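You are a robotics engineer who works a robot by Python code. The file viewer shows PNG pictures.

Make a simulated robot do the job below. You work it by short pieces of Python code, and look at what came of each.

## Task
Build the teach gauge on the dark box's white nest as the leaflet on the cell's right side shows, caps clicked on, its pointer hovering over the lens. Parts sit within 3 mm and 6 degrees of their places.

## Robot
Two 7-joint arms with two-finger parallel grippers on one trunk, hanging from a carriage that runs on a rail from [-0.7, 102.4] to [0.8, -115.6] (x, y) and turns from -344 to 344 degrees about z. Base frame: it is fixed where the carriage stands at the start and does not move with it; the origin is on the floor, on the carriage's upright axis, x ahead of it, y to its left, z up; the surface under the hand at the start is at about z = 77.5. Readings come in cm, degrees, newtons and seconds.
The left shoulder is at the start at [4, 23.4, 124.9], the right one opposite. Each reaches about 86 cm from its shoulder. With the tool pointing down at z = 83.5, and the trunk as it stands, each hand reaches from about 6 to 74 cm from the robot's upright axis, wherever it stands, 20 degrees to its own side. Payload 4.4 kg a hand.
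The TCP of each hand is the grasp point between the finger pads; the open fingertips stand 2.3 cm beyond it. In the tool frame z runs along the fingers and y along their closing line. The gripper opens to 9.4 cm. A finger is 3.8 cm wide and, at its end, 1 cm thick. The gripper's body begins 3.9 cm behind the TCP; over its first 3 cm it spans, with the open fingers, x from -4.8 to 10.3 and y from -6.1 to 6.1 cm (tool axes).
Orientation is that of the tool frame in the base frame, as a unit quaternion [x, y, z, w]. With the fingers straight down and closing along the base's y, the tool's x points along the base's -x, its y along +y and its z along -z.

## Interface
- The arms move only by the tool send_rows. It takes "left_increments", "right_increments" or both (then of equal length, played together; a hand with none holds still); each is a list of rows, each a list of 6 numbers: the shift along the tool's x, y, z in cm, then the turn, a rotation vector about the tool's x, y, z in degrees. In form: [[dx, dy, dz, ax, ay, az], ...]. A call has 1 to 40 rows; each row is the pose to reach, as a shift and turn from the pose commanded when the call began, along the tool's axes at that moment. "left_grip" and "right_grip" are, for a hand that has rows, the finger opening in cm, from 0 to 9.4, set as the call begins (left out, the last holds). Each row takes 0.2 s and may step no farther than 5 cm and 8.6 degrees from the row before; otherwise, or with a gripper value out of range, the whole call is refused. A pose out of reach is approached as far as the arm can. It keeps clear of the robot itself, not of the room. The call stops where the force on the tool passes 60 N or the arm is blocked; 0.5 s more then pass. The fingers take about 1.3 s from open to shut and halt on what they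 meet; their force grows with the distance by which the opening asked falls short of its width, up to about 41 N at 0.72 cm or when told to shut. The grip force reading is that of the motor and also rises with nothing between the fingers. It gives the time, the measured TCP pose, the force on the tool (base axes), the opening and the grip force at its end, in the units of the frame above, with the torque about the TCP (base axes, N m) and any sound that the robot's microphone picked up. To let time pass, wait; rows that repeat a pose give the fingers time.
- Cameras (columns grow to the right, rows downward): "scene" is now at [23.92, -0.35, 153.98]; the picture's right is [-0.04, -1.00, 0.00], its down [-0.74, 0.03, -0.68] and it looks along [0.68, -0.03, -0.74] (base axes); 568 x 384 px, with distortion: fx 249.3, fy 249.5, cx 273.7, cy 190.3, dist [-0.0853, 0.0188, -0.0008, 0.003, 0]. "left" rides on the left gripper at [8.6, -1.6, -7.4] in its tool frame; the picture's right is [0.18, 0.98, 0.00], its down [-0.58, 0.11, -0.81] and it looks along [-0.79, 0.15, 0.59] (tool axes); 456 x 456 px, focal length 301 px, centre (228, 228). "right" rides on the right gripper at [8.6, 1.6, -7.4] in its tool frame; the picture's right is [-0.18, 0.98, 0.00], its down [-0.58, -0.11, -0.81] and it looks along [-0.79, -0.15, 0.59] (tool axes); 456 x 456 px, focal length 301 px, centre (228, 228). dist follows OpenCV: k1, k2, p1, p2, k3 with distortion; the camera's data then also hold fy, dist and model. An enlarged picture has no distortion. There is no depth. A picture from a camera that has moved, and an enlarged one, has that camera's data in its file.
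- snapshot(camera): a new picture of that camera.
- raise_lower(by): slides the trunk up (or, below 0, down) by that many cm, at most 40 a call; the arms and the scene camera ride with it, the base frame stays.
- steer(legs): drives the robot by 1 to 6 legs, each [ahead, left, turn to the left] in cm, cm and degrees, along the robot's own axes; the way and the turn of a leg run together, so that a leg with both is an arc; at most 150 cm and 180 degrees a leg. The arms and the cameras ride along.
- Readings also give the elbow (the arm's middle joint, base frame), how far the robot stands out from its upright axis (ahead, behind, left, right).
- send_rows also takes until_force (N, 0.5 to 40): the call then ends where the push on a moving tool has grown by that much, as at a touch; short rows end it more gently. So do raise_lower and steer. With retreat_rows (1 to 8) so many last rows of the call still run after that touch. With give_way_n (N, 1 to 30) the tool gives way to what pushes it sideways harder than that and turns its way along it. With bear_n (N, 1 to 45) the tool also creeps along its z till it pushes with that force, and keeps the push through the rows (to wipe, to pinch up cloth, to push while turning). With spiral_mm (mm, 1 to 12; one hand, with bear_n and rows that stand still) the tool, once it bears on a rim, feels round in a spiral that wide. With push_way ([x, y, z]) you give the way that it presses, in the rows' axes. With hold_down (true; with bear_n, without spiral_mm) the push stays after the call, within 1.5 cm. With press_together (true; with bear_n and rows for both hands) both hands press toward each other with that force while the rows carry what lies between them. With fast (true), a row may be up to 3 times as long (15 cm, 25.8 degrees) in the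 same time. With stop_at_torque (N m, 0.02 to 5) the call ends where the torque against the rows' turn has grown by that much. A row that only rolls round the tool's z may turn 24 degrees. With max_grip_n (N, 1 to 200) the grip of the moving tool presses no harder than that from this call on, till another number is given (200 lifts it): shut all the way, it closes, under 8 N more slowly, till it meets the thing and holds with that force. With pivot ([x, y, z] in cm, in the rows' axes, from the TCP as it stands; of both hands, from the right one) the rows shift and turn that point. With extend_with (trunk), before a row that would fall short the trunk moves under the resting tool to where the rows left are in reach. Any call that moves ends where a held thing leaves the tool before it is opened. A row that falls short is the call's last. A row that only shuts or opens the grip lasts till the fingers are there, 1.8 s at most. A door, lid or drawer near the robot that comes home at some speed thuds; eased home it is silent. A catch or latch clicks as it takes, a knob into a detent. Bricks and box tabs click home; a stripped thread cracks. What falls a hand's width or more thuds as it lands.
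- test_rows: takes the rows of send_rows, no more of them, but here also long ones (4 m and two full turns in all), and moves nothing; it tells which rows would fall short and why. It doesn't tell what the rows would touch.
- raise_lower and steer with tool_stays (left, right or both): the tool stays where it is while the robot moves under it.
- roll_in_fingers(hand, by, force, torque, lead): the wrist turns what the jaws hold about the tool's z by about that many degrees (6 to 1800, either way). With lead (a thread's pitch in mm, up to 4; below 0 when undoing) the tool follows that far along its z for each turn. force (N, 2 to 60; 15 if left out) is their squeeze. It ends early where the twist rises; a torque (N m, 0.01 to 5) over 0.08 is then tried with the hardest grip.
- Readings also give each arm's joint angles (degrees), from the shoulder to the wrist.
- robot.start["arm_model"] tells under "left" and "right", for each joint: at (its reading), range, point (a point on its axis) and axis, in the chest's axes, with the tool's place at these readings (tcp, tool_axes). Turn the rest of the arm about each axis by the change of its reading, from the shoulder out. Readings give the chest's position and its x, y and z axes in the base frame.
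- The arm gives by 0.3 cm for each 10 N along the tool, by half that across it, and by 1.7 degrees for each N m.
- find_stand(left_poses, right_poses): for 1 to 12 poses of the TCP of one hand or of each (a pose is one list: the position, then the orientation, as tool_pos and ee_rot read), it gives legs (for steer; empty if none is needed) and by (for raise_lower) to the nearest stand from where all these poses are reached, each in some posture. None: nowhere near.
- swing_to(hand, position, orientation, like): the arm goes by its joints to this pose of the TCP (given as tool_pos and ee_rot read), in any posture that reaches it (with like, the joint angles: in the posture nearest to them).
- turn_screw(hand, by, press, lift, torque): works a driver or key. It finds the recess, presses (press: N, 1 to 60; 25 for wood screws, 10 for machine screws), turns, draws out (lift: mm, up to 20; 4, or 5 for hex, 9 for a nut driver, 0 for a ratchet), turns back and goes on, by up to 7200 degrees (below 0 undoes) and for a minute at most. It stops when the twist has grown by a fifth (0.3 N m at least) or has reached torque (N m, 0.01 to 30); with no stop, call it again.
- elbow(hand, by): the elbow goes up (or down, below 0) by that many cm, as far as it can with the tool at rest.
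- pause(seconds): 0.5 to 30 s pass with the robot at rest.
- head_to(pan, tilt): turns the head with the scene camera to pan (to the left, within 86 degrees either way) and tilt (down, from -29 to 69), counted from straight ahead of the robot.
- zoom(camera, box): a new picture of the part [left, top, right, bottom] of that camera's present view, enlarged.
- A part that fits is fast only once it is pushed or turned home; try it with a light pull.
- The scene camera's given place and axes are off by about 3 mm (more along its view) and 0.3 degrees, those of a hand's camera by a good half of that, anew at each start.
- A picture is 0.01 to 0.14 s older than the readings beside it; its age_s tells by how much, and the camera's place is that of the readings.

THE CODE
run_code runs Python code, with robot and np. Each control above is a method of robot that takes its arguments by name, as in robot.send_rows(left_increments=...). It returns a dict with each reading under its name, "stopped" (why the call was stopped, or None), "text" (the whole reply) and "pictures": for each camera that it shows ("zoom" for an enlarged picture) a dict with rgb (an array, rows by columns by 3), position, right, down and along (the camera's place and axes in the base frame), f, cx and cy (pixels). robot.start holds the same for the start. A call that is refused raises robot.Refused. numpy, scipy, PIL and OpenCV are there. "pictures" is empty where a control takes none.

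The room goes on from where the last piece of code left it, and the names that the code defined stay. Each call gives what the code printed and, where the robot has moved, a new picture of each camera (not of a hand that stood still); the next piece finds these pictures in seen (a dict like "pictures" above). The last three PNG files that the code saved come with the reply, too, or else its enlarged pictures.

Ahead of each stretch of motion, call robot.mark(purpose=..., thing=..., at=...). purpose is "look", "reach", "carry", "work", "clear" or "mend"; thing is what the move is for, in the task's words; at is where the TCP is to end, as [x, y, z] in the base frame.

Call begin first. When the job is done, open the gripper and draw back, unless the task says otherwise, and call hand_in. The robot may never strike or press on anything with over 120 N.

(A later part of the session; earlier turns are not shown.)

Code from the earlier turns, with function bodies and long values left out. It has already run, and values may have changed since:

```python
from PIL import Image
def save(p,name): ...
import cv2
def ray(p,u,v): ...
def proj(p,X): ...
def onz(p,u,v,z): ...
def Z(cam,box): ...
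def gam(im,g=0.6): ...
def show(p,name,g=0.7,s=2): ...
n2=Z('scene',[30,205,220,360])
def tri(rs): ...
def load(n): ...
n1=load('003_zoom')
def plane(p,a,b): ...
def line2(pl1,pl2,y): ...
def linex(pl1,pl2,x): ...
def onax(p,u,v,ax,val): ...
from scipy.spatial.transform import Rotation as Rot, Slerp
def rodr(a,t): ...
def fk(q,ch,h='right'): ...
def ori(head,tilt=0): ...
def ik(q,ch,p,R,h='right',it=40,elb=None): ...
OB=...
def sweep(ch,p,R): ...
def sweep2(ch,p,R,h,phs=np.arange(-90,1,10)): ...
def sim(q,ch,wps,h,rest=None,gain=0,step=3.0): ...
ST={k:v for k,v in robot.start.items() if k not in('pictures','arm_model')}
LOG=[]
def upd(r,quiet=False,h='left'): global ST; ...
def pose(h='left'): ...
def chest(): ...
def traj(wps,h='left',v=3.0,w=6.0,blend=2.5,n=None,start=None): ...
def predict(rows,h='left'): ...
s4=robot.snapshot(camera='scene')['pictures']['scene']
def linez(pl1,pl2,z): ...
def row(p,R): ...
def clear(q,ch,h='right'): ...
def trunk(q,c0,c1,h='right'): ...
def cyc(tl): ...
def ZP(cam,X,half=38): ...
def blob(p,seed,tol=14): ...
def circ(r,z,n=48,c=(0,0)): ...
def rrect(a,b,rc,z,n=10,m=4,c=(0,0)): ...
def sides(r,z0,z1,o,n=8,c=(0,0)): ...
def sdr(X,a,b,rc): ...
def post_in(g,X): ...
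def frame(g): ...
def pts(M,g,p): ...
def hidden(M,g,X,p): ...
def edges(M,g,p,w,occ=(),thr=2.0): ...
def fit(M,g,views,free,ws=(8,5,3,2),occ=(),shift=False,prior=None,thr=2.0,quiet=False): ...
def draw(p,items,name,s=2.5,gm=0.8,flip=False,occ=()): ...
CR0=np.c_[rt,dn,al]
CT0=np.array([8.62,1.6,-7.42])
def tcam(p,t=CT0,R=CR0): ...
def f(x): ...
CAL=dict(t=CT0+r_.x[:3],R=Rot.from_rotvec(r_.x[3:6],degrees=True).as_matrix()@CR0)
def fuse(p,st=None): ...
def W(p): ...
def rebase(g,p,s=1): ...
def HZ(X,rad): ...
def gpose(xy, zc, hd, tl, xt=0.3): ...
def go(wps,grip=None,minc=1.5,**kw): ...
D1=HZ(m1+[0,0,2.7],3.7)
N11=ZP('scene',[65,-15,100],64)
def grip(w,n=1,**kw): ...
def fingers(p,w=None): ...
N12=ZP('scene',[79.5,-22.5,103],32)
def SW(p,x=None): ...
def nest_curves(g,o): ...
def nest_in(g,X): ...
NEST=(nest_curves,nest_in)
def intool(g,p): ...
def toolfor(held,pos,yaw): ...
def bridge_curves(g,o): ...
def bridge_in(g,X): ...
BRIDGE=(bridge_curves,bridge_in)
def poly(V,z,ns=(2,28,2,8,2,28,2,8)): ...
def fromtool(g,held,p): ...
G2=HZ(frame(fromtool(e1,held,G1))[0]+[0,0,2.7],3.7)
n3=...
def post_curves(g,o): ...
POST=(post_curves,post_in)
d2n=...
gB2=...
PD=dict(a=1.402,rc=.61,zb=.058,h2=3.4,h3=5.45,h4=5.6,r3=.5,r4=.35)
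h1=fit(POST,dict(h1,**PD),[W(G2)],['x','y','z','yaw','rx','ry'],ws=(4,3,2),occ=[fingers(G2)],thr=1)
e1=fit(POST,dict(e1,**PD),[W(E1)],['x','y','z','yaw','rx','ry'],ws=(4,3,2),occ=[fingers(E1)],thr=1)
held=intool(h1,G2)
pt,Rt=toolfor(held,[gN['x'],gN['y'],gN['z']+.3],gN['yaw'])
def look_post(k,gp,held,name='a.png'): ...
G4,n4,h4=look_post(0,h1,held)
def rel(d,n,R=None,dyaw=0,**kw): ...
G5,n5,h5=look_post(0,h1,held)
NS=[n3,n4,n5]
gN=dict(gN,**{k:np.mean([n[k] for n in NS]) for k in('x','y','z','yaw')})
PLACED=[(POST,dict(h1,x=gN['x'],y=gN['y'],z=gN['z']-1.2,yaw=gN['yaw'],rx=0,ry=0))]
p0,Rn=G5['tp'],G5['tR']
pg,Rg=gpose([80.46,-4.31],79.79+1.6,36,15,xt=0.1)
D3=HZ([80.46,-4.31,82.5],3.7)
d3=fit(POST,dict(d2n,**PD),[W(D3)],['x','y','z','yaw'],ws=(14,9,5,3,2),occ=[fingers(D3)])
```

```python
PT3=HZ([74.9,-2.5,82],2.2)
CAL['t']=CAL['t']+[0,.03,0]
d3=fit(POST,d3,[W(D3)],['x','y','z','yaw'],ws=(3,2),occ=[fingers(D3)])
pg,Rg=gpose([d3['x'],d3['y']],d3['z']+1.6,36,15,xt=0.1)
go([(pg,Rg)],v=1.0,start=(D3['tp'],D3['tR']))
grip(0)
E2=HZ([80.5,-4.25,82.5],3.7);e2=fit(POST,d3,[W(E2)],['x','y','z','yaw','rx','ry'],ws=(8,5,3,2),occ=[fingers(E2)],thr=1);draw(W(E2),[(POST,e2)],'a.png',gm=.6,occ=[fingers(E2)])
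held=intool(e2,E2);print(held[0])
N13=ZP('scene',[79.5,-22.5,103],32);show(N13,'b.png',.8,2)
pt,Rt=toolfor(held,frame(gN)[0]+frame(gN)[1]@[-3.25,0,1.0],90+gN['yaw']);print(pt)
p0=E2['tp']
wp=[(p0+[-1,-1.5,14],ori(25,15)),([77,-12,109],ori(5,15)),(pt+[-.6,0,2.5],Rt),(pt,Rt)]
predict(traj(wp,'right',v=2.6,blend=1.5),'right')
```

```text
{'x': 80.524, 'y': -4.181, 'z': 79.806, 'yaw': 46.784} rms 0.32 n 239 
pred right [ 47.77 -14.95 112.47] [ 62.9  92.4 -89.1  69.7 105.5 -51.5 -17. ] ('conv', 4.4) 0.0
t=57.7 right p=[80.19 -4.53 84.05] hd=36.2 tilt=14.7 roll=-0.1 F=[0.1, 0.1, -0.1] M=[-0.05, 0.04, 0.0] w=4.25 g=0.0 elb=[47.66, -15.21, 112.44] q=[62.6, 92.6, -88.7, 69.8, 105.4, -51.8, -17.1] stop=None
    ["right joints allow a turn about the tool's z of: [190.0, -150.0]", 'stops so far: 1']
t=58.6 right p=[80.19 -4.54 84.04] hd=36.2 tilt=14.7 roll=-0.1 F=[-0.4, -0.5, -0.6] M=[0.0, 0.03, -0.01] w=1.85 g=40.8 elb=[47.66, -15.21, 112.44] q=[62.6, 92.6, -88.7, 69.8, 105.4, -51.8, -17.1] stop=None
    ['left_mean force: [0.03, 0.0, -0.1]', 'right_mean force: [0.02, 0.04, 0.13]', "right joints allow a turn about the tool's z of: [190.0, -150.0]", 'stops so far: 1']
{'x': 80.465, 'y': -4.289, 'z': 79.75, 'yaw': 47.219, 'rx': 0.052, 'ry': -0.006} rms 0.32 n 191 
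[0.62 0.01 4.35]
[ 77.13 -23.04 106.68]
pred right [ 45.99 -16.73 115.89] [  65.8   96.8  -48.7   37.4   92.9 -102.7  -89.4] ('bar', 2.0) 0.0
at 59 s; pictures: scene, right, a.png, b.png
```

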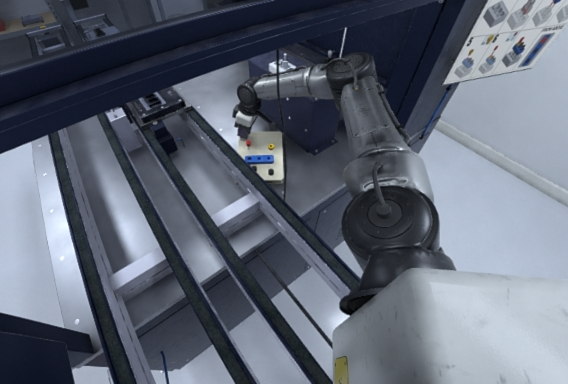

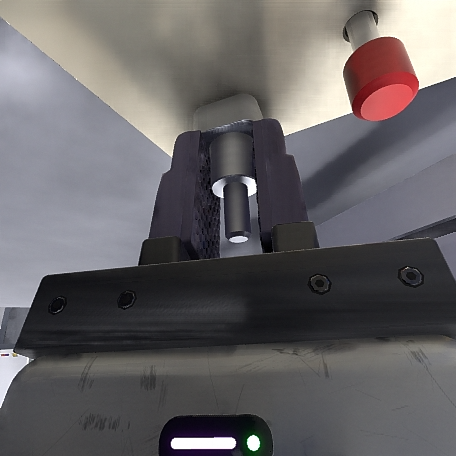

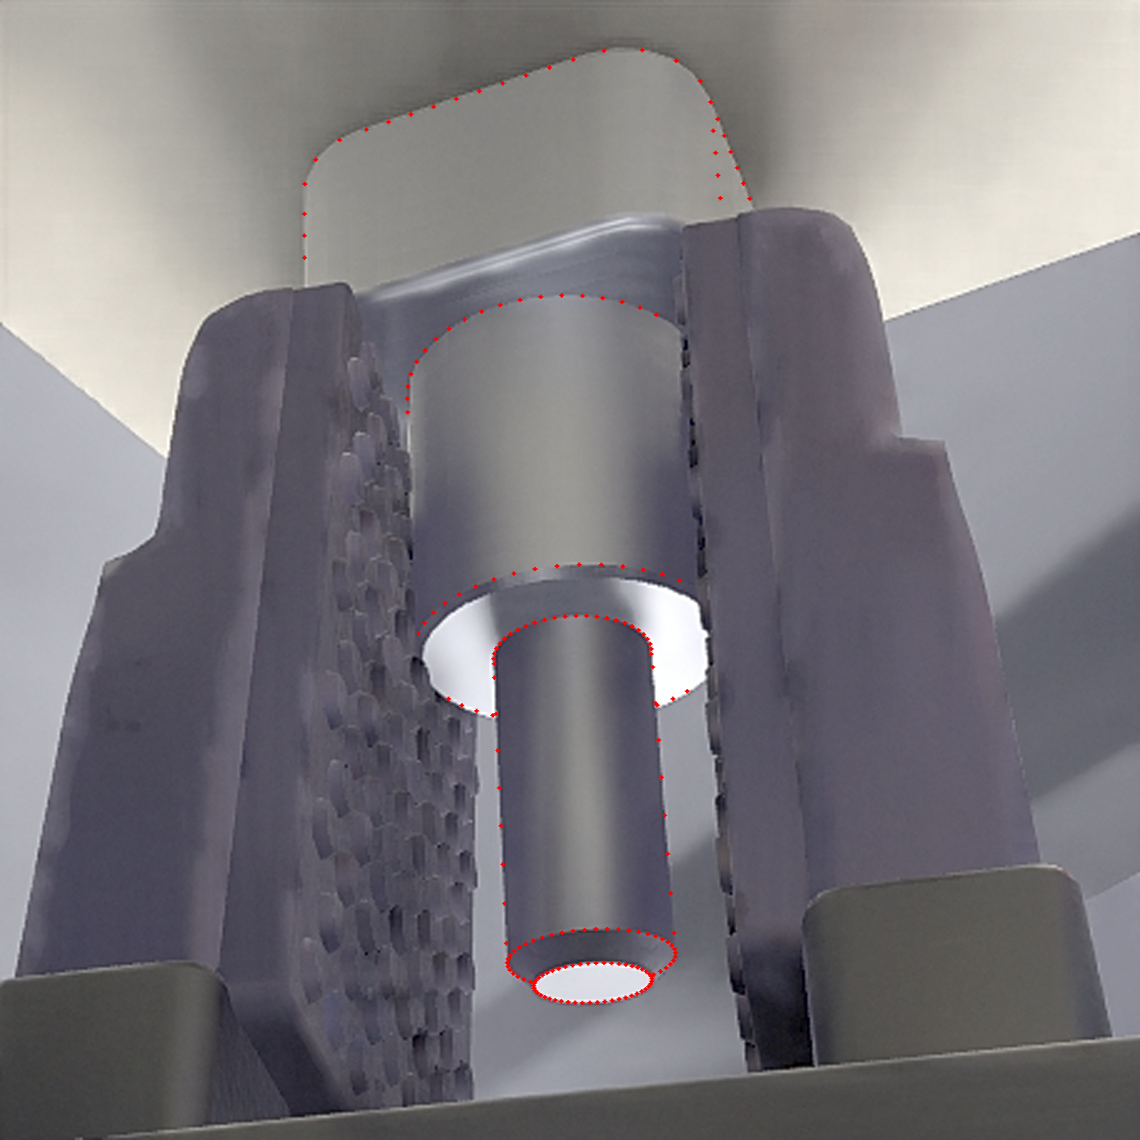

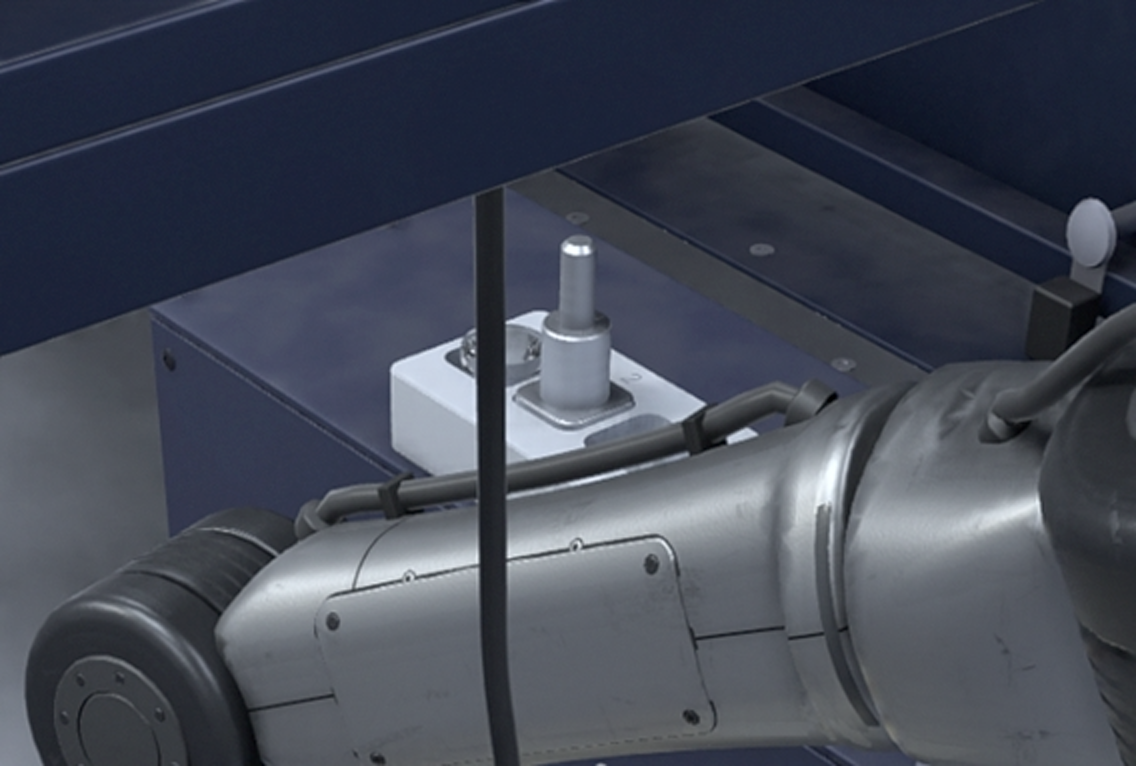

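```python
PT4=HZ([74.9,-2.5,82],2.2)
pt,Rt=toolfor(held,frame(gN)[0]+frame(gN)[1]@[-3.25,0,1.1],gN['yaw']);print(pt)
wp=[(p0+[-1,-1.5,14],ori(25,15)),([77.5,-12.5,108.3],ori(3,15)),(pt+[-.5,0,1.8],Rt),(pt,Rt)]
rows=traj(wp,'right',v=2.6,blend=1.5);predict(rows,'right')
pp,RR=pose('right')
for x in rows[8:]:print((pp+RR@x[:3]+RR@Rot.from_rotvec(x[3:],degrees=True).as_matrix()@held[0]).round(1),end=' ')
c0=chest();q0=np.array(ST['right_joint angles']);x,Rx,P,_=fk(q0,c0)
for dq in (-6,0,10,20,30):
    q=q0+[dq,0,-dq,0,0,0,0];q,e=ik(q,c0,x,Rx);print('\n',q.round(0),fk(q,c0)[2][3]-P[3]);q,out=sim(q,c0,[('w',a,b) for a,b in wp],'right');print([(o[1],o[3].tolist(),o[4][0]) for o in out])
```

```text
[ 76.72 -22.45 106.78]
pred right [ 40.42 -21.14 117.15] [ 72.  108.1 -65.3  65.   87.8 -85.   15.1] ('bar', 1.8) 0.0
[79.2 -7.3 95.9] [78.9 -8.6 97.9] [78.6 -9.8 99.9] [ 78.3 -11.2 101.9] [ 78.  -12.7 103.4] [ 77.7 -14.8 104. ] [ 77.4 -17.2 104.1] [ 77.1 -19.5 104.1] [ 76.9 -21.4 103.9] [ 77.  -22.2 103.3] [ 77.2 -22.5 102.7] [ 77.2 -22.5 102.4] 
 [ 56.  93. -83.  70. 106. -51. -17.] [0.05 0.05 0.14]
[(('bar', 2.6), [44.0, -18.0, 116.0], np.float64(63.0)), (('bar', 1.4), [42.0, -20.0, 118.0], np.float64(64.0)), (('bar', 0.5), [40.0, -21.0, 119.0], np.float64(64.0)), (('bar', 1.3), [40.0, -21.0, 119.0], np.float64(65.0))]

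 [ 63.  93. -89.  70. 105. -52. -17.] [0. 0. 0.]
[(('bar', 3.3), [44.0, -18.0, 115.0], np.float64(70.0)), (('bar', 2.4), [42.0, -20.0, 117.0], np.float64(72.0)), (('bar', 1.7), [40.0, -21.0, 117.0], np.float64(72.0)), (('bar', 2.4), [40.0, -21.0, 117.0], np.float64(72.0))]

 [ 73.  93. -98.  70. 105. -52. -17.] [-0.08 -0.08 -0.24]
[(('bar', 4.5), [44.0, -18.0, 114.0], np.float64(81.0)), (('bar', 3.8), [43.0, -20.0, 115.0], np.float64(84.0)), (('bar', 3.3), [41.0, -21.0, 115.0], np.float64(84.0)), (('bar', 4.1), [41.0, -21.0, 115.0], np.float64(84.0))]

 [  83.   93. -108.   70.  104.  -53.  -17.] [-0.16 -0.17 -0.49]
[(('conv', 5.4), [44.0, -18.0, 113.0], np.float64(92.0)), (('bar', 5.0), [43.0, -19.0, 113.0], np.float64(96.0)), (('bar', 4.6), [41.0, -21.0, 113.0], np.float64(96.0)), (('bar', 5.4), [41.0, -21.0, 113.0], np.float64(96.0))]

 [  94.   93. -117.   70.  103.  -53.  -17.] [-0.26 -0.26 -0.78]
[(('box', 5.4), [44.0, -18.0, 112.0], np.float64(103.0)), (('bar', 5.9), [43.0, -19.0, 112.0], np.float64(107.0)), (('bar', 5.6), [42.0, -20.0, 112.0], np.float64(107.0)), (('bar', 6.5), [42.0, -20.0, 112.0], np.float64(107.0))]
at 59 s; pictures: 136_zoom.png
```

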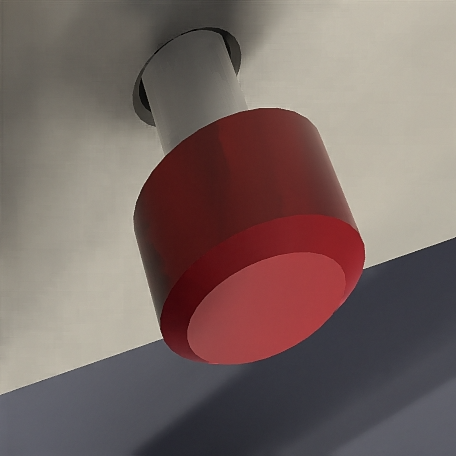

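```python
robot.mark(purpose='carry',thing='second post into the near pocket of the nest',at=list(pt-[0,0,2.3]))
go([(p0+[-.2,-.3,4],ori(34,15)),([77.5,-9,104],ori(12,15))],v=2.8,blend=1.5,start=(E2['tp'],E2['tR']))
upd(robot.elbow(hand='right',by=-4.5),h='right')
go([([77.2,-13.5,108.6],ori(0,15)),(pt+[-.5,0,1.8],Rt),(pt,Rt)],v=2.2,blend=1.5,minc=2.5)
G6,n6,h6=look_post(-1,e2,held)
```

```text
pred right [ 42.57 -19.68 116.41] [ 70.7 104.1 -66.7  79.7  90.9 -80.6  11.3] ('bar', 2.5) 0.0
t=59.9 right p=[79.28 -5.89 92.52] hd=28.1 tilt=15.1 roll=0.3 F=[-0.4, 0.0, 0.2] M=[0.04, 0.01, -0.03] w=0.01 g=31.9 elb=[44.98, -17.91, 114.08] q=[72.5, 99.0, -85.0, 76.4, 97.2, -63.6, -5.0] stop=stopped in row 5 (right hand): the held thing left the tool; the commanded pose is now the measured one
    ["right joints allow a turn about the tool's z of: [170.0, -160.0]", 'stops so far: 1', 'stopped in row 5 (right hand): the held thing left the tool; the commanded pose is now the measured one']
t=61.6 right p=[79.3  -5.86 92.5 ] hd=28.1 tilt=15.0 roll=0.3 F=[0.0, 0.4, -1.0] M=[0.02, -0.01, 0.01] w=0.01 g=31.5 elb=[44.77, -18.03, 112.82] q=[87.3, 99.1, -96.0, 76.4, 94.1, -66.7, -4.9] stop=None
    ['stops so far: 1']
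pred right [ 41.3  -20.74 113.32] [ 92.8 105.3 -73.2  64.5  76.8 -92.9  13.9] ('box', 4.0) 0.0
t=65.5 right p=[ 76.56 -22.37 106.6 ] hd=-10.4 tilt=14.7 roll=-0.3 F=[-0.8, 0.5, 0.3] M=[0.03, 0.01, 0.03] w=0.01 g=31.5 elb=[40.77, -20.79, 113.78] q=[90.2, 106.2, -72.4, 65.1, 78.3, -91.9, 14.1] stop=None
    ["right joints allow a turn about the tool's z of: [160.0, -180.0]", 'stops so far: 1']
{'x': 80.523, 'y': -22.458, 'z': 101.3, 'yaw': 0.441} rms 0.51 n 120 
post - pocket [-0.19 -0.1   0.98] 0.17054799575956942 -0.11355270947703378 0.022585653558284624
at 66 s; pictures: scene, right, a.png
```

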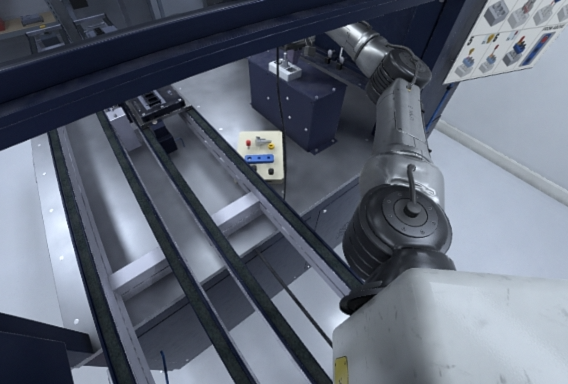

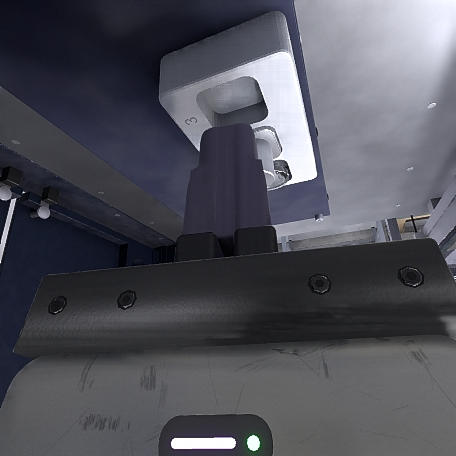

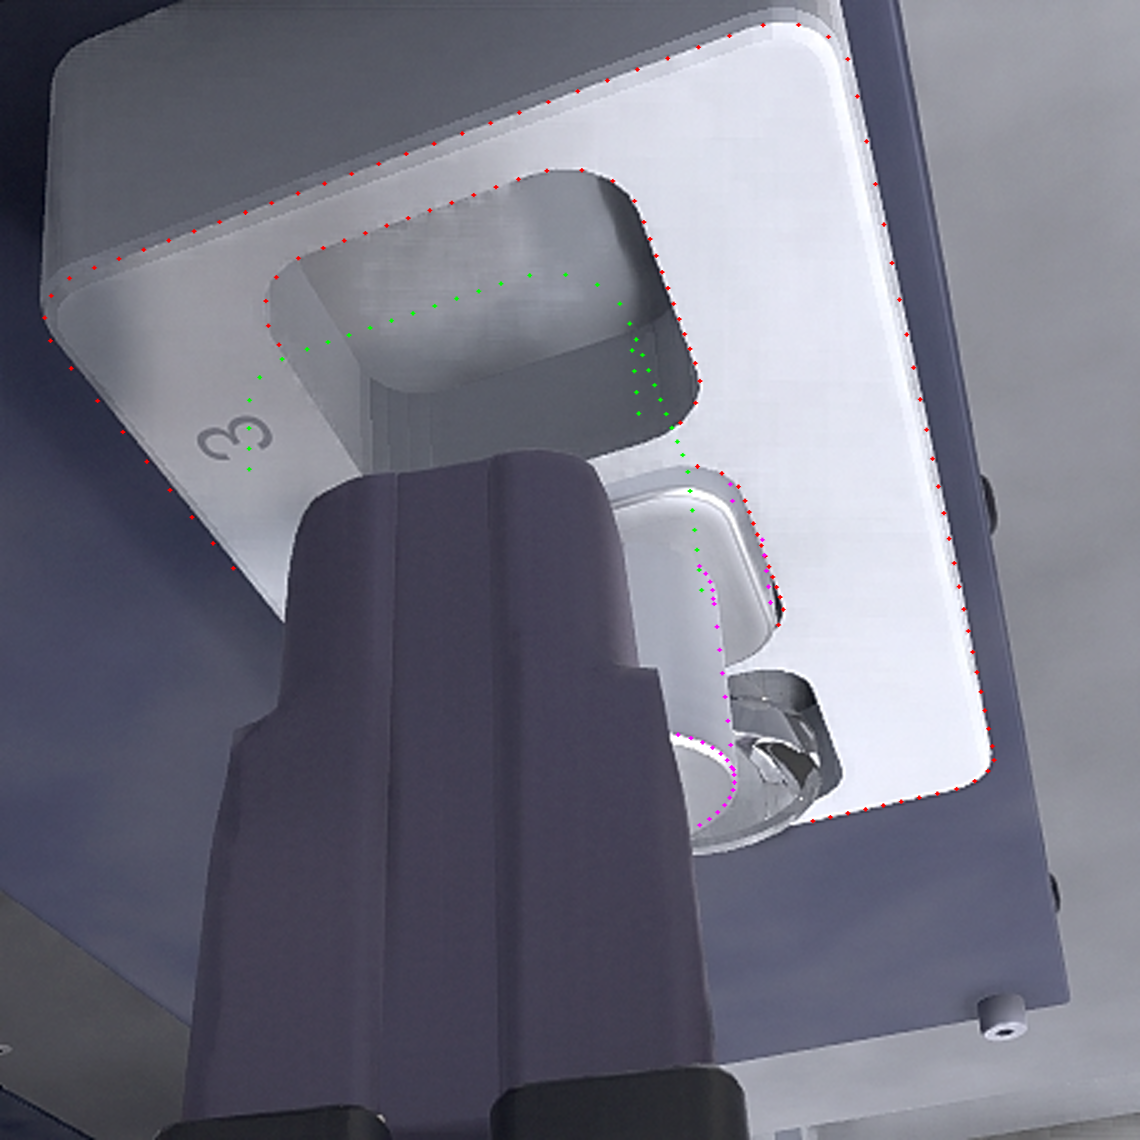

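```python
T11=ZP('scene',[74,-6,81],32);show(T11,'a.png',1,2.5);print(LOG[-3]['text'])
```

```text
clock: 59.9
left_tool_pos: [5.56, 72.85, 100.55]
left_ee_rot: [-0.655, 0.756, -0.001, 0.0]
left_force: [0.2, -0.1, -0.8]
left_moment: [0.01, -0.03, 0.0]
left_width: 9.41
left_finger_force: 0.0
left_joint angles: [81.5, 66.5, -73.0, 127.6, 93.0, -99.3, 96.2]
left_elbow: [-26.28, 77.86, 111.38]
right_tool_pos: [79.28, -5.89, 92.52]
right_ee_rot: [-0.24, 0.962, 0.034, 0.127]
right_force: [-0.4, 0.0, 0.2]
right_moment: [0.04, 0.01, -0.03]
right_width: 0.01
right_finger_force: 31.9
right_joint angles: [72.5, 99.0, -85.0, 76.4, 97.2, -63.6, -5.0]
right_elbow: [44.98, -17.91, 114.08]
right joints allow a turn about the tool's z of: [170.0, -160.0]
trunk travel left (down, up): [-26.8, 50.2]
robot x, y, heading: [0.03, 23.38, 46.4]
stands out: [45.2, 9.4, 63.9, 82.7]
chest position: [-0.14, 23.12, 113.18]
chest axes: [[0.6884, 0.7253, -0.0002], [-0.7253, 0.6884, -0.0001], [0.0, 0.0002, 1.0]]
head pan, tilt: [-84.0, 52.1]
stops so far: 1
stopped in row 5 (right hand): the held thing left the tool; the commanded pose is now the measured one
at 66 s; pictures: a.png
```

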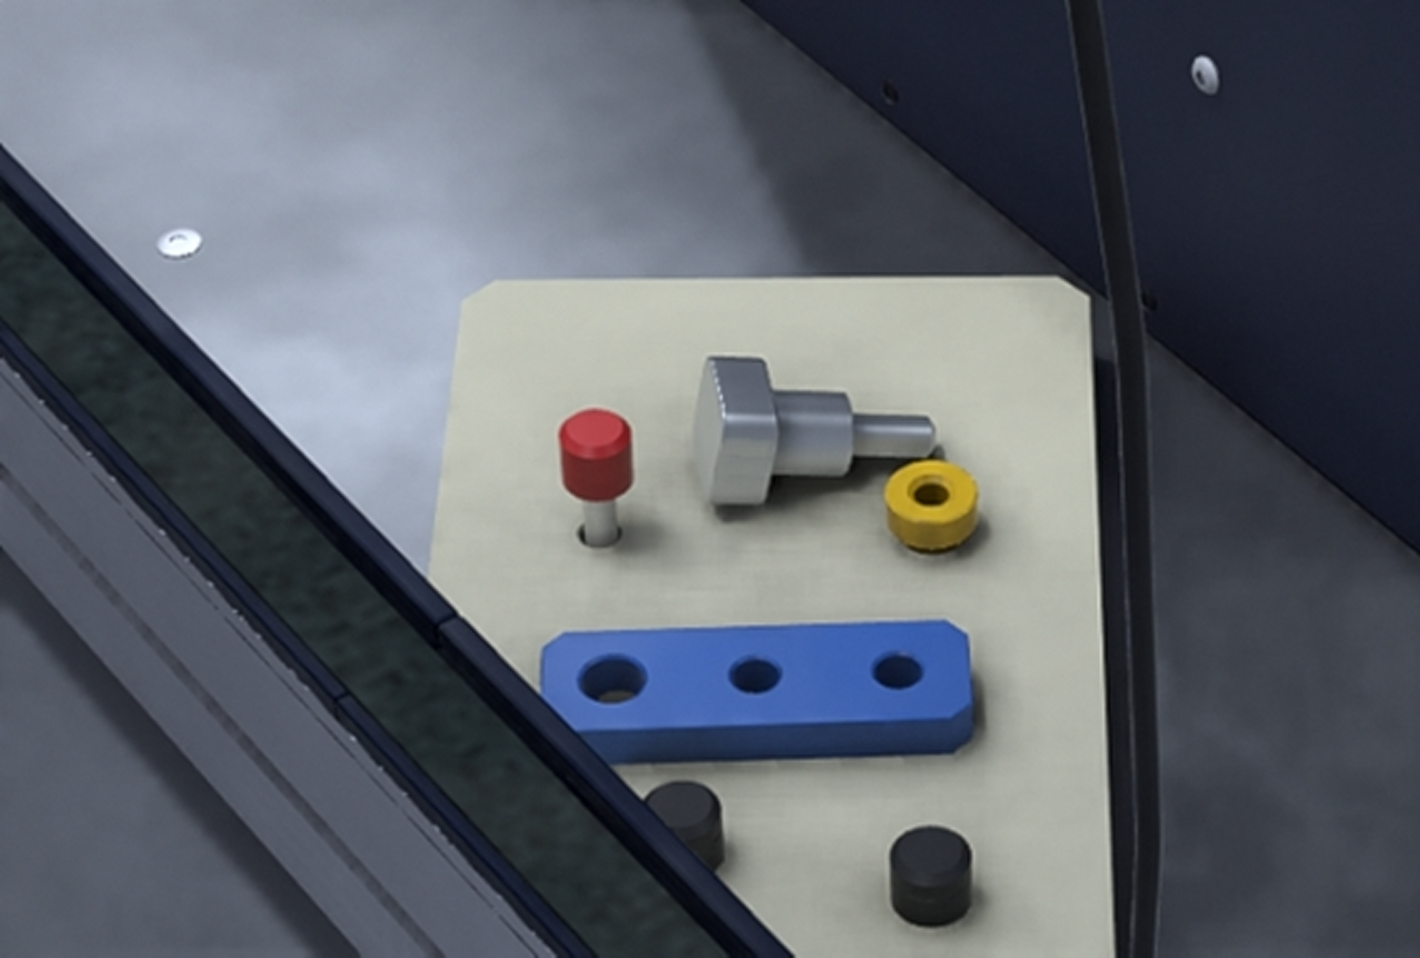

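```python
def go(wps,grip=None,minc=1.5,**kw):
    tk={k:kw.pop(k) for k in('v','w','blend','n','start') if k in kw}
    rows=traj(wps,'right',**tk);w=predict(rows,'right')
    if w[1]<minc: raise RuntimeError('clearance')
    if grip is not None:kw['right_grip']=grip
    r=upd(robot.send_rows(right_increments=rows,**kw),h='right')
    if r['stopped']: raise RuntimeError(r['stopped'])
    return r
def setpose(g,t,R):
    ax=np.cross([0,0,1],R[:,2]);s=np.linalg.norm(ax);rv=ax*np.arctan2(s,R[2,2])/(s+1e-12);Rz=Rot.from_rotvec(rv).as_matrix().T@R
    return dict(g,x=t[0],y=t[1],z=t[2],rx=np.degrees(rv[0]),ry=np.degrees(rv[1]),yaw=np.degrees(np.arctan2(Rz[1,0],Rz[0,0])))
def fromtool(g,held,p): return setpose(g,p['tp']+p['tR']@held[0],p['tR']@held[1])
bb=fit(BRIDGE,gB2,[SW(T11)],['x','y','yaw'],ws=(4,2,1.5))
v11=SW(T11);v11['position']=v11['position']+[gB2['x']-bb['x'],gB2['y']-bb['y'],0]
b0=onz(v11,706/2.5,432/2.5,81.4);b1=onz(v11,935/2.5,436/2.5,80.35);print(b0,b1,np.linalg.norm(b1-b0))
a=(b1-b0)/np.linalg.norm(b1-b0);yv=np.cross([0,0,1],a);yv/=np.linalg.norm(yv)
gL=setpose(e2,b0,np.c_[np.cross(yv,a),yv,a])
gL=fit(POST,gL,[v11],['x','y','yaw','rx','ry'],ws=(4,3,2));tL,RL=frame(gL);print(tL,RL,np.degrees(np.arctan2(RL[1,2],RL[0,2])),np.degrees(np.arcsin(RL[2,2])))
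draw(v11,[(POST,gL)],'a.png')
def boxpts(lo,hi,n=6):
    P=[]
    for ax in range(3):
        for i in(0,1):
            for j in(0,1):
                for s in np.linspace(0,1,n):
                    u=[i,j];u.insert(ax,s);P.append(np.array(lo)+np.array(u)*(np.array(hi)-np.array(lo)))
    return np.array(P)
CAMB=boxpts([-1.25,-1.25,-2.6],[1.25,1.25,-.1])@CR0.T+CT0
PLATE=boxpts([-2.7,-4.6,-6],[2.7,4.6,-3.9]);HOUS=boxpts([-3,-4.7,-9.5],[3,4.7,-6])
def over(p,tp,tR,s=2):
    im=cv2.resize(gam(p['rgb'],.6),None,fx=s,fy=s,interpolation=cv2.INTER_CUBIC)
    for P,c in((CAMB,(255,0,0)),(PLATE,(0,255,0)),(HOUS,(255,0,255))):
        for u in proj(SW(p),P@tR.T+tp):cv2.circle(im,(int(u[0]*s),int(u[1]*s)),2,c,-1)
    return im
i1=over(n2,np.array([52.02,-23.96,98.23]),ori(0))[200:760,560:1060];i2=over(N11,D1['tp'],D1['tR'],3.5)[500:1060,400:900]
Image.fromarray(np.hstack([i1,i2])).resize((1500,840)).save('b.png')
st=[s for s in LOG if s['clock']==7.6][0]
Image.fromarray(over(s4,np.array(st['right_tool_pos']),Rot.from_quat(st['right_ee_rot']).as_matrix(),9)[2100:3050,3150:4200]).save('c.png')
```

```text
{'x': 67.763, 'y': -2.068, 'yaw': 55.357} rms 0.54 n 318 
[74.81 -5.62 81.4 ] [ 72.32 -10.63  80.35] 5.693211441318425
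{'x': 74.888, 'y': -5.712, 'yaw': -117.841, 'rx': 90.536, 'ry': -46.336} rms 0.47 n 149 
[74.89 -5.71 81.4 ] [[ 0.08  0.89 -0.45]
 [ 0.19 -0.45 -0.87]
 [-0.98 -0.01 -0.2 ]] -117.10339559964993 -11.704802096460272
at 66 s; pictures: a.png, b.png, c.png
```

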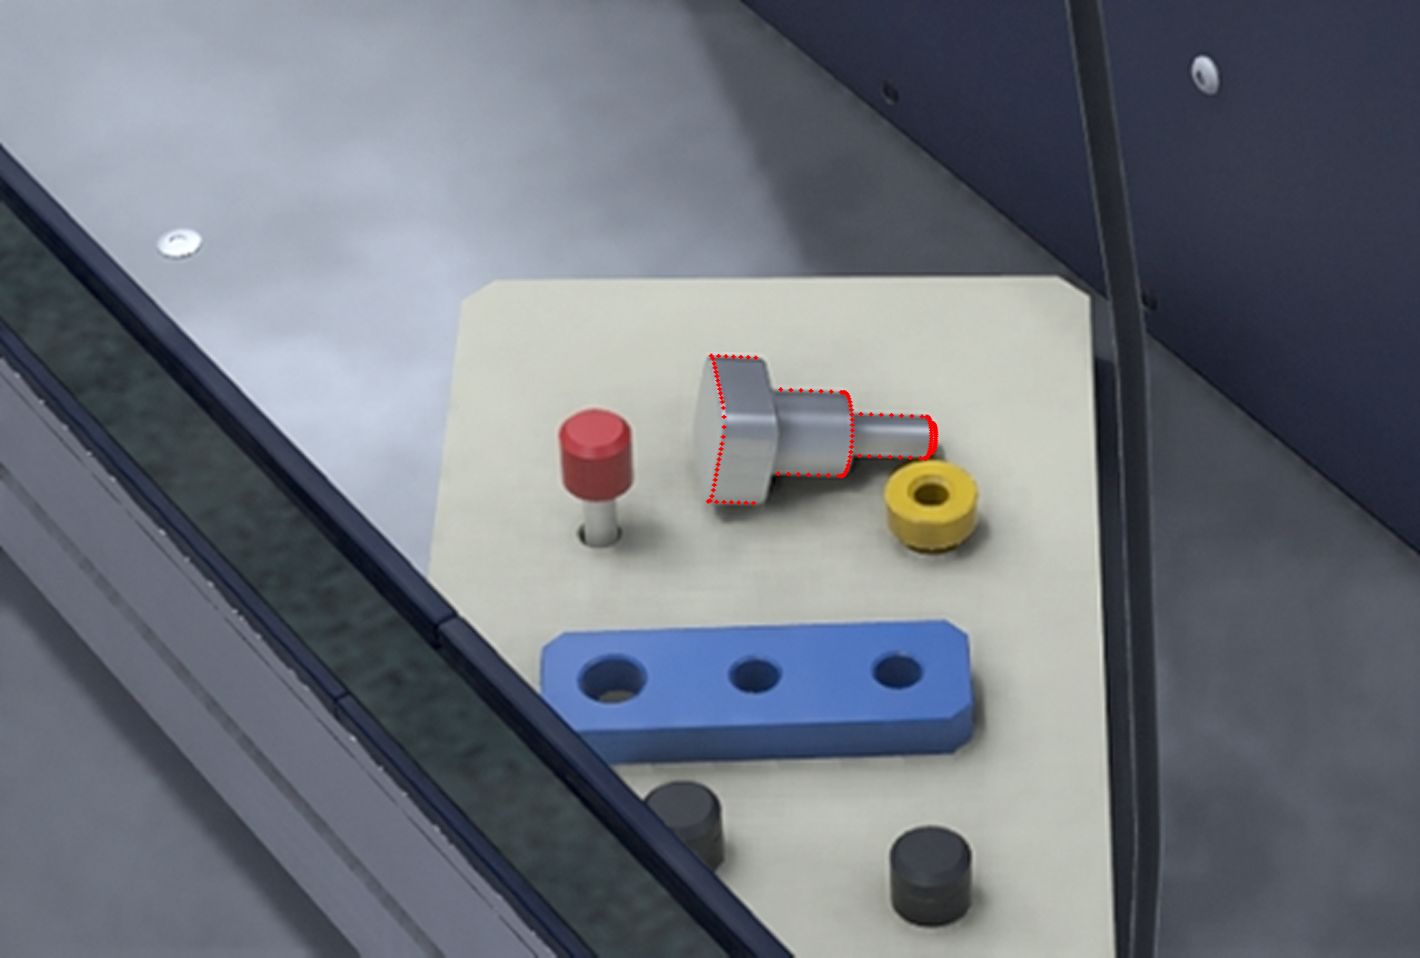

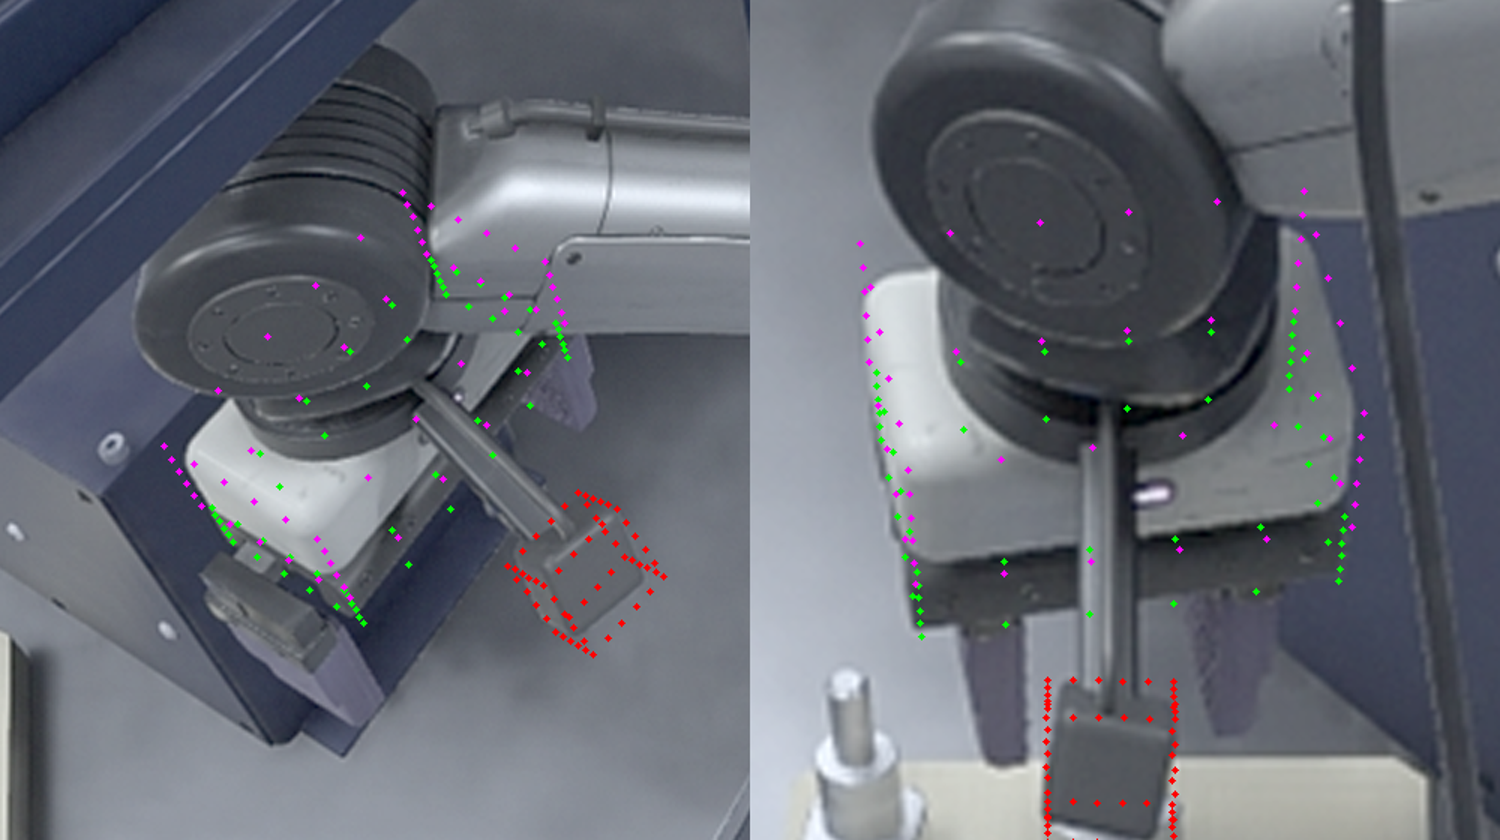

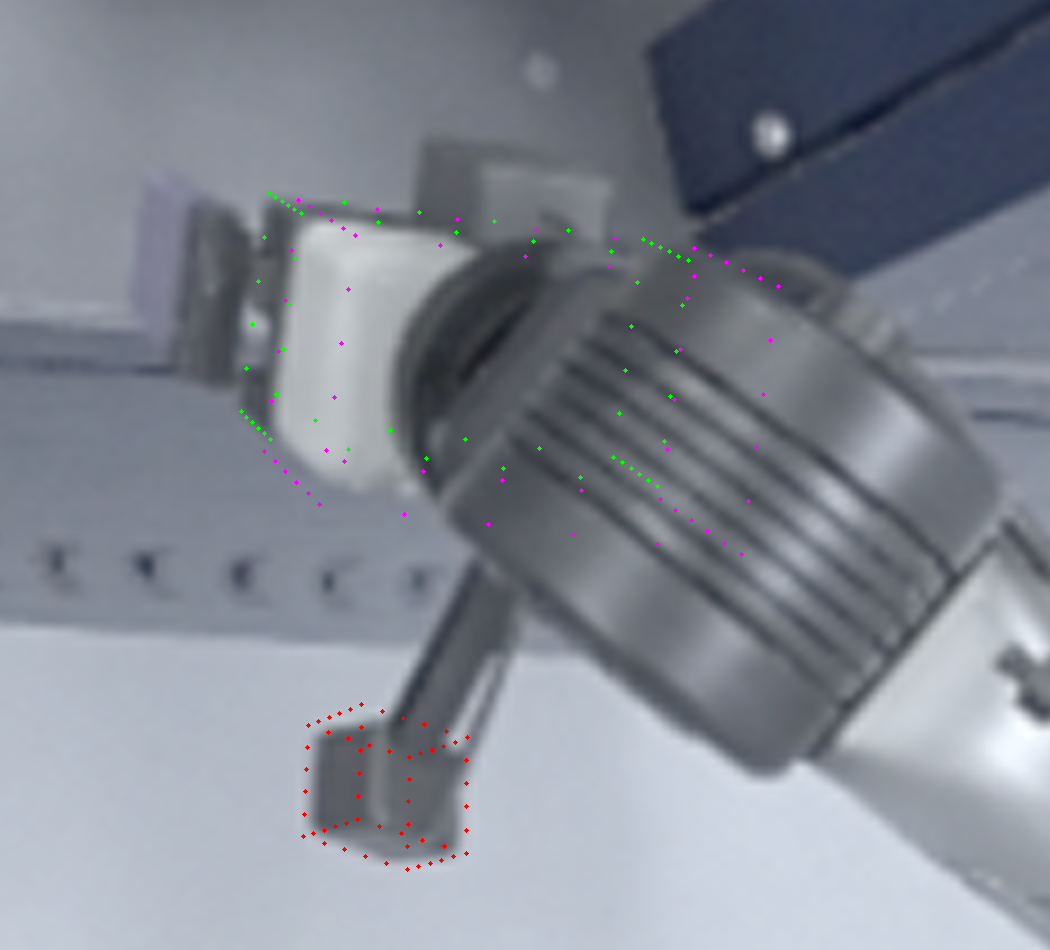

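```python
HUMP=boxpts([-4.8,-2.3,-8],[-2.7,2.3,-3.9]);HOUS=boxpts([-2.8,-4.6,-9],[2.8,4.6,-6])
GP=np.vstack([CAMB,PLATE,HOUS,HUMP,np.linspace([3,.5,-11],[9.5,1.7,-9],6)])
print('box top',tri([ray(SW(N12),190/2.5,388/2.5),ray(SW(n1),173,91)]),'edge',onz(W(G6),897/2.5,2/2.5,99),onz(W(G6),1068/2.5,990/2.5,99),'nest bottom',onax(W(G6),175/2.5,2/2.5,0,gN['x']-5.22))
def clear(q,ch,h='right'):
    x,R,P,A=fk(q,ch,h);s=np.linspace(0,1,14)[:,None];Q=[];rr=[]
    for a,b,r in [(P[1],P[3],4.8),(P[3]-2*A[3],P[3]+2*A[3],5.0),(P[3],P[4],4.3),(P[4],P[5],4.0),(P[5]-1.5*A[5],P[5]+1.5*A[5],4.4)]:
        Q.append(a+s*(b-a));rr+=[r]*14
    Q=np.vstack(Q);rr=np.array(rr);G=GP@R.T+x;o={}
    for k,(lo,hi) in OB.items():
        o[k]=round(float((np.linalg.norm(np.maximum(np.maximum(np.array(lo)-Q,Q-hi),0),axis=1)-rr).min()),1)
        o['g_'+k]=round(float(np.linalg.norm(np.maximum(np.maximum(np.array(lo)-G,G-hi),0),axis=1).min()),1)
    return o
OB['box']=([61.5,-33,70],[99,-18.9,99.1]);OB['nest']=([75.2,-25.6,99],[85.8,-19.4,101.4]);OB['screw']=([62,-21,99],[63.5,-19.5,100.2])
aL=RL[:,2];nL=-RL[:,0]
def plan(camtop,t,s0,n0,beta,xy):
    if camtop: Rg=ori(63,t);cx=-1.9
    else: Rg=ori(-117,-t);cx=1.9
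    pg=tL+s0*aL+n0*nL-Rg@[cx,0,2.3]
    hl=(Rg.T@(tL-pg),Rg.T@RL);R1=hl[1].T;yw=beta-np.degrees(np.arctan2(R1[1,2],R1[0,2]))
    ps,Rs=toolfor(hl,[xy[0],xy[1],99.5],yw);return pg,Rg,ps,Rs
pc,Rc=pose('right')
for args in [(False,20,-.4,-.2,-55,(71,-21.8)),(False,15,-.4,-.4,-60,(71,-21.5)),(True,5,-.4,-.6,-70,(71,-21.2))]:
    pg,Rg,ps,Rs=plan(*args);sl=Slerp([0,1],Rot.from_matrix([Rc,Rg]));s2_=Slerp([0,1],Rot.from_matrix([Rg,Rs]))
    w=[('out',[73,-12,108],sl(.3).as_matrix()),('above',pg+[0,0,10],Rg),('pick',pg,Rg),('up',pg+[0,0,10],Rg),('mid',[74,-11,103],s2_(.6).as_matrix()),('over',ps+[0,0,3],Rs),('stand',ps,Rs),('regrip',[71,-21.5,104],ori(args[4],15))]
    q,out=sim(np.array(ST['right_joint angles']),chest(),w,'right');print(args,pg,ps)
    for o in out:print('  ',*o)
```

```text
box top (array([ 98.48, -19.18,  98.8 ]), [0.318, 0.318]) edge [ 77.41 -19.08  99.  ] [ 97.68 -18.94  99.  ] nest bottom [ 75.25 -24.15  99.04]
(False, 20, -0.4, -0.2, -55, (71, -21.8)) [73.91 -7.62 82.8 ] [ 69.97 -20.32 101.31]
   out ('bar', 4.3) 0.0 [ 41. -21. 113.] [  93.  106.  -73.   82.   85. -101.   64.]
   above ('g_box', 3.8) 0.0 [ 40. -21. 112.] [ 93. 108. -99.  83. 104. -69. 135.]
   pick ('screw', 0.2) 0.0 [ 42. -20. 111.] [  93.  103. -117.   78.  112.  -52.  128.]
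   up ('box', 0.6) 0.0 [ 40. -22. 112.] [  93.  108. -100.   83.  104.  -69.  135.]
   mid ('g_box', 4.4) 0.0 [ 42. -20. 114.] [  80.  104.  -79.   98.   50. -100.  121.]
   over ('g_screw', 2.0) 0.0 [ 35. -24. 119.] [ 65. 118. -88. 111.  13. -90. 113.]
   stand ('g_box', 0.1) 0.0 [ 36. -23. 118.] [ 65. 116. -92. 110.  12. -90. 117.]
   regrip ('g_screw', 0.3) 0.0 [ 36. -23. 117.] [ 75. 115. -73.  82.  82. -89.  70.]
(False, 15, -0.4, -0.4, -60, (71, -21.5)) [74.   -7.45 82.82] [ 70.11 -19.95 101.13]
   out ('bar', 4.3) 0.0 [ 41. -21. 113.] [  92.  106.  -73.   83.   83. -101.   64.]
   above ('g_box', 4.4) 0.0 [ 41. -21. 112.] [ 92. 106. -98.  82. 101. -72. 138.]
   pick ('screw', 1.3) 0.0 [ 43. -19. 111.] [  89.  101. -114.   78.  108.  -55.  133.]
   up ('box', 2.1) 0.0 [ 41. -21. 112.] [ 92. 106. -98.  82. 100. -72. 138.]
   mid ('bar', 4.3) 0.0 [ 43. -19. 114.] [  77.  102.  -78.   97.   47. -105.  123.]
   over ('g_screw', 1.8) 0.0 [ 37. -23. 119.] [ 61. 114. -87. 109.  11. -98. 116.]
   stand ('g_box', 0.2) 0.0 [ 39. -22. 118.] [ 61. 112. -91. 107.  11. -98. 121.]
   regrip ('g_box', 0.5) 0.0 [ 37. -23. 117.] [ 76. 114. -73.  82.  80. -91.  74.]
(True, 5, -0.4, -0.6, -70, (71, -21.2)) [74.16 -7.12 83.02] [ 70.34 -19.41 100.72]
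   out ('bar', 3.9) 0.0 [ 40. -22. 114.] [ 91. 108. -72.  85.  84. -97.  11.]
   above ('g_box', 1.5) 0.0 [ 43. -19. 113.] [ 87. 102. -94.  82.  95. -79. -38.]
   pick ('g_box', 1.2) 0.0 [ 45. -18. 112.] [  82.   98. -107.   77.  101.  -62.  -40.]
   up ('g_box', 1.2) 0.0 [ 43. -19. 113.] [ 87. 102. -94.  82.  95. -80. -38.]
   mid ('bar', -2.0) 0.0 [ 46. -15. 121.] [  18.  105.  -36.   93.   56. -105.  -45.]
   over ('bar', -5.0) 0.0 [ 45. -14. 126.] [   4.  115.  -55.  103.   31. -103.  -39.]
   stand ('bar', -5.0) 0.0 [ 46. -14. 124.] [   2.  111.  -55.  101.   29. -105.  -37.]
   regrip ('bar', -5.0) 0.0 [ 41. -13. 134.] [   9.  129.  -63.   80.  -51.   54. -107.]
at 66 s; pictures: none, as the robot has not moved
```

```python
def simall(q,wps,step=2.5):
    ch=chest();x,R,_,_=fk(q,ch)
    for nm,p,Rt in wps:
        p=np.array(p,float);n=int(max(np.linalg.norm(p-x)/step,np.degrees(Rot.from_matrix(Rt@R.T).magnitude())/6))+1;sl=Slerp([0,1],Rot.from_matrix([R,Rt]));m={};q6=0
        for s in np.arange(1,n+1)/n:
            q,e=ik(q,ch,x+s*(p-x),sl(s).as_matrix(),it=12);q6=min(q6,q[5])
            for k,v in clear(q,ch).items():m[k]=min(m.get(k,99),v)
        x,R=p,Rt;print('  ',nm,{k:v for k,v in m.items() if v<3 or k=='bar'},round(e,2),fk(q,ch)[2][3].round(0),q.round(0),round(q6))
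    return q
for args in [(False,12,-.2,-.35,-62,(71.5,-21.3))]:
    pg,Rg,ps,Rs=plan(*args);ps[2]-=.25;sl=Slerp([0,1],Rot.from_matrix([Rc,Rg]));s2_=Slerp([0,1],Rot.from_matrix([Rg,Rs]))
    for mid,fr in [([74,-11,103],.6),([71,-11,100],.65)]:
        w=[('out',[73,-12,107],sl(.3).as_matrix()),('above',pg+[0,0,10],Rg),('pick',pg,Rg),('up',pg+[0,0,6],Rg),('mid',mid,s2_(fr).as_matrix()),('over',ps+[-1,3,3],Rs),('stand',ps,Rs),('regrip',[71.3,-21,103.5],ori(args[4],15)),('place',[76.8,-22.4,107],ori(0,15))]
        print(args,pg,ps);simall(np.array(ST['right_joint angles'])+[-5,0,3,0,0,0,0],w)
```

```text
(False, 12, -0.2, -0.35, -62, (71.5, -21.3)) [73.94 -7.55 82.95] [ 70.59 -19.59 100.96]
   out {'bar': 4.2} 0.0 [ 40. -21. 114.] [ 88. 107. -72.  84.  84. -98.  65.] -98
   above {'bar': 4.7} 0.0 [ 42. -21. 113.] [ 86. 105. -94.  82. 100. -73. 139.] -97
   pick {'bar': 6.1, 'box': 2.3, 'screw': 2.1} 0.0 [ 44. -19. 112.] [  84.  100. -109.   78.  106.  -56.  134.] -70
   up {'bar': 6.2, 'box': 2.7, 'screw': 2.8} 0.0 [ 42. -20. 113.] [  86.  104. -100.   81.  102.  -67.  137.] -67
   mid {'bar': 2.4} 0.0 [ 44. -18. 116.] [  60.  102.  -65.   96.   48. -105.  127.] -105
   over {'bar': -0.9} 0.0 [ 41. -20. 122.] [  42.  112.  -74.  111.   16. -105.  124.] -105
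   stand {'bar': -0.9, 'g_box': 0.6, 'g_screw': 1.7} 0.0 [ 41. -20. 121.] [  41.  110.  -79.  105.   15. -100.  129.] -102
   regrip {'bar': -0.7, 'g_box': 0.7, 'g_screw': 1.7} 0.0 [ 37. -22. 121.] [ 60. 116. -68.  82.  89. -83.  78.] -96
   place {'bar': 0.7} 0.0 [ 40. -21. 118.] [ 65. 109. -62.  63.  94. -83.   3.] -83
(False, 12, -0.2, -0.35, -62, (71.5, -21.3)) [73.94 -7.55 82.95] [ 70.59 -19.59 100.96]
   out {'bar': 4.2} 0.0 [ 40. -21. 114.] [ 88. 107. -72.  84.  84. -98.  65.] -98
   above {'bar': 4.7} 0.0 [ 42. -21. 113.] [ 86. 105. -94.  82. 100. -73. 139.] -97
   pick {'bar': 6.1, 'box': 2.3, 'screw': 2.1} 0.0 [ 44. -19. 112.] [  84.  100. -109.   78.  106.  -56.  134.] -70
   up {'bar': 6.2, 'box': 2.7, 'screw': 2.8} 0.0 [ 42. -20. 113.] [  86.  104. -100.   81.  102.  -67.  137.] -67
   mid {'bar': 2.4} 0.0 [ 43. -19. 116.] [  61.  104.  -74.  104.   45. -105.  132.] -105
   over {'bar': -1.4} 0.0 [ 41. -20. 122.] [  39.  112.  -72.  111.   17. -104.  126.] -105
   stand {'bar': -1.4, 'g_box': 0.6, 'g_screw': 1.7} 0.0 [ 42. -19. 121.] [ 38. 111. -77. 105.  16. -99. 130.] -102
   regrip {'bar': -1.2, 'g_box': 0.7, 'g_screw': 1.7} 0.0 [ 37. -22. 121.] [ 57. 116. -67.  82.  90. -81.  78.] -95
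   place {'bar': 0.2} 0.0 [ 40. -21. 119.] [ 63. 109. -61.  63.  96. -82.   3.] -82
at 66 s; pictures: none, as the robot has not moved
```

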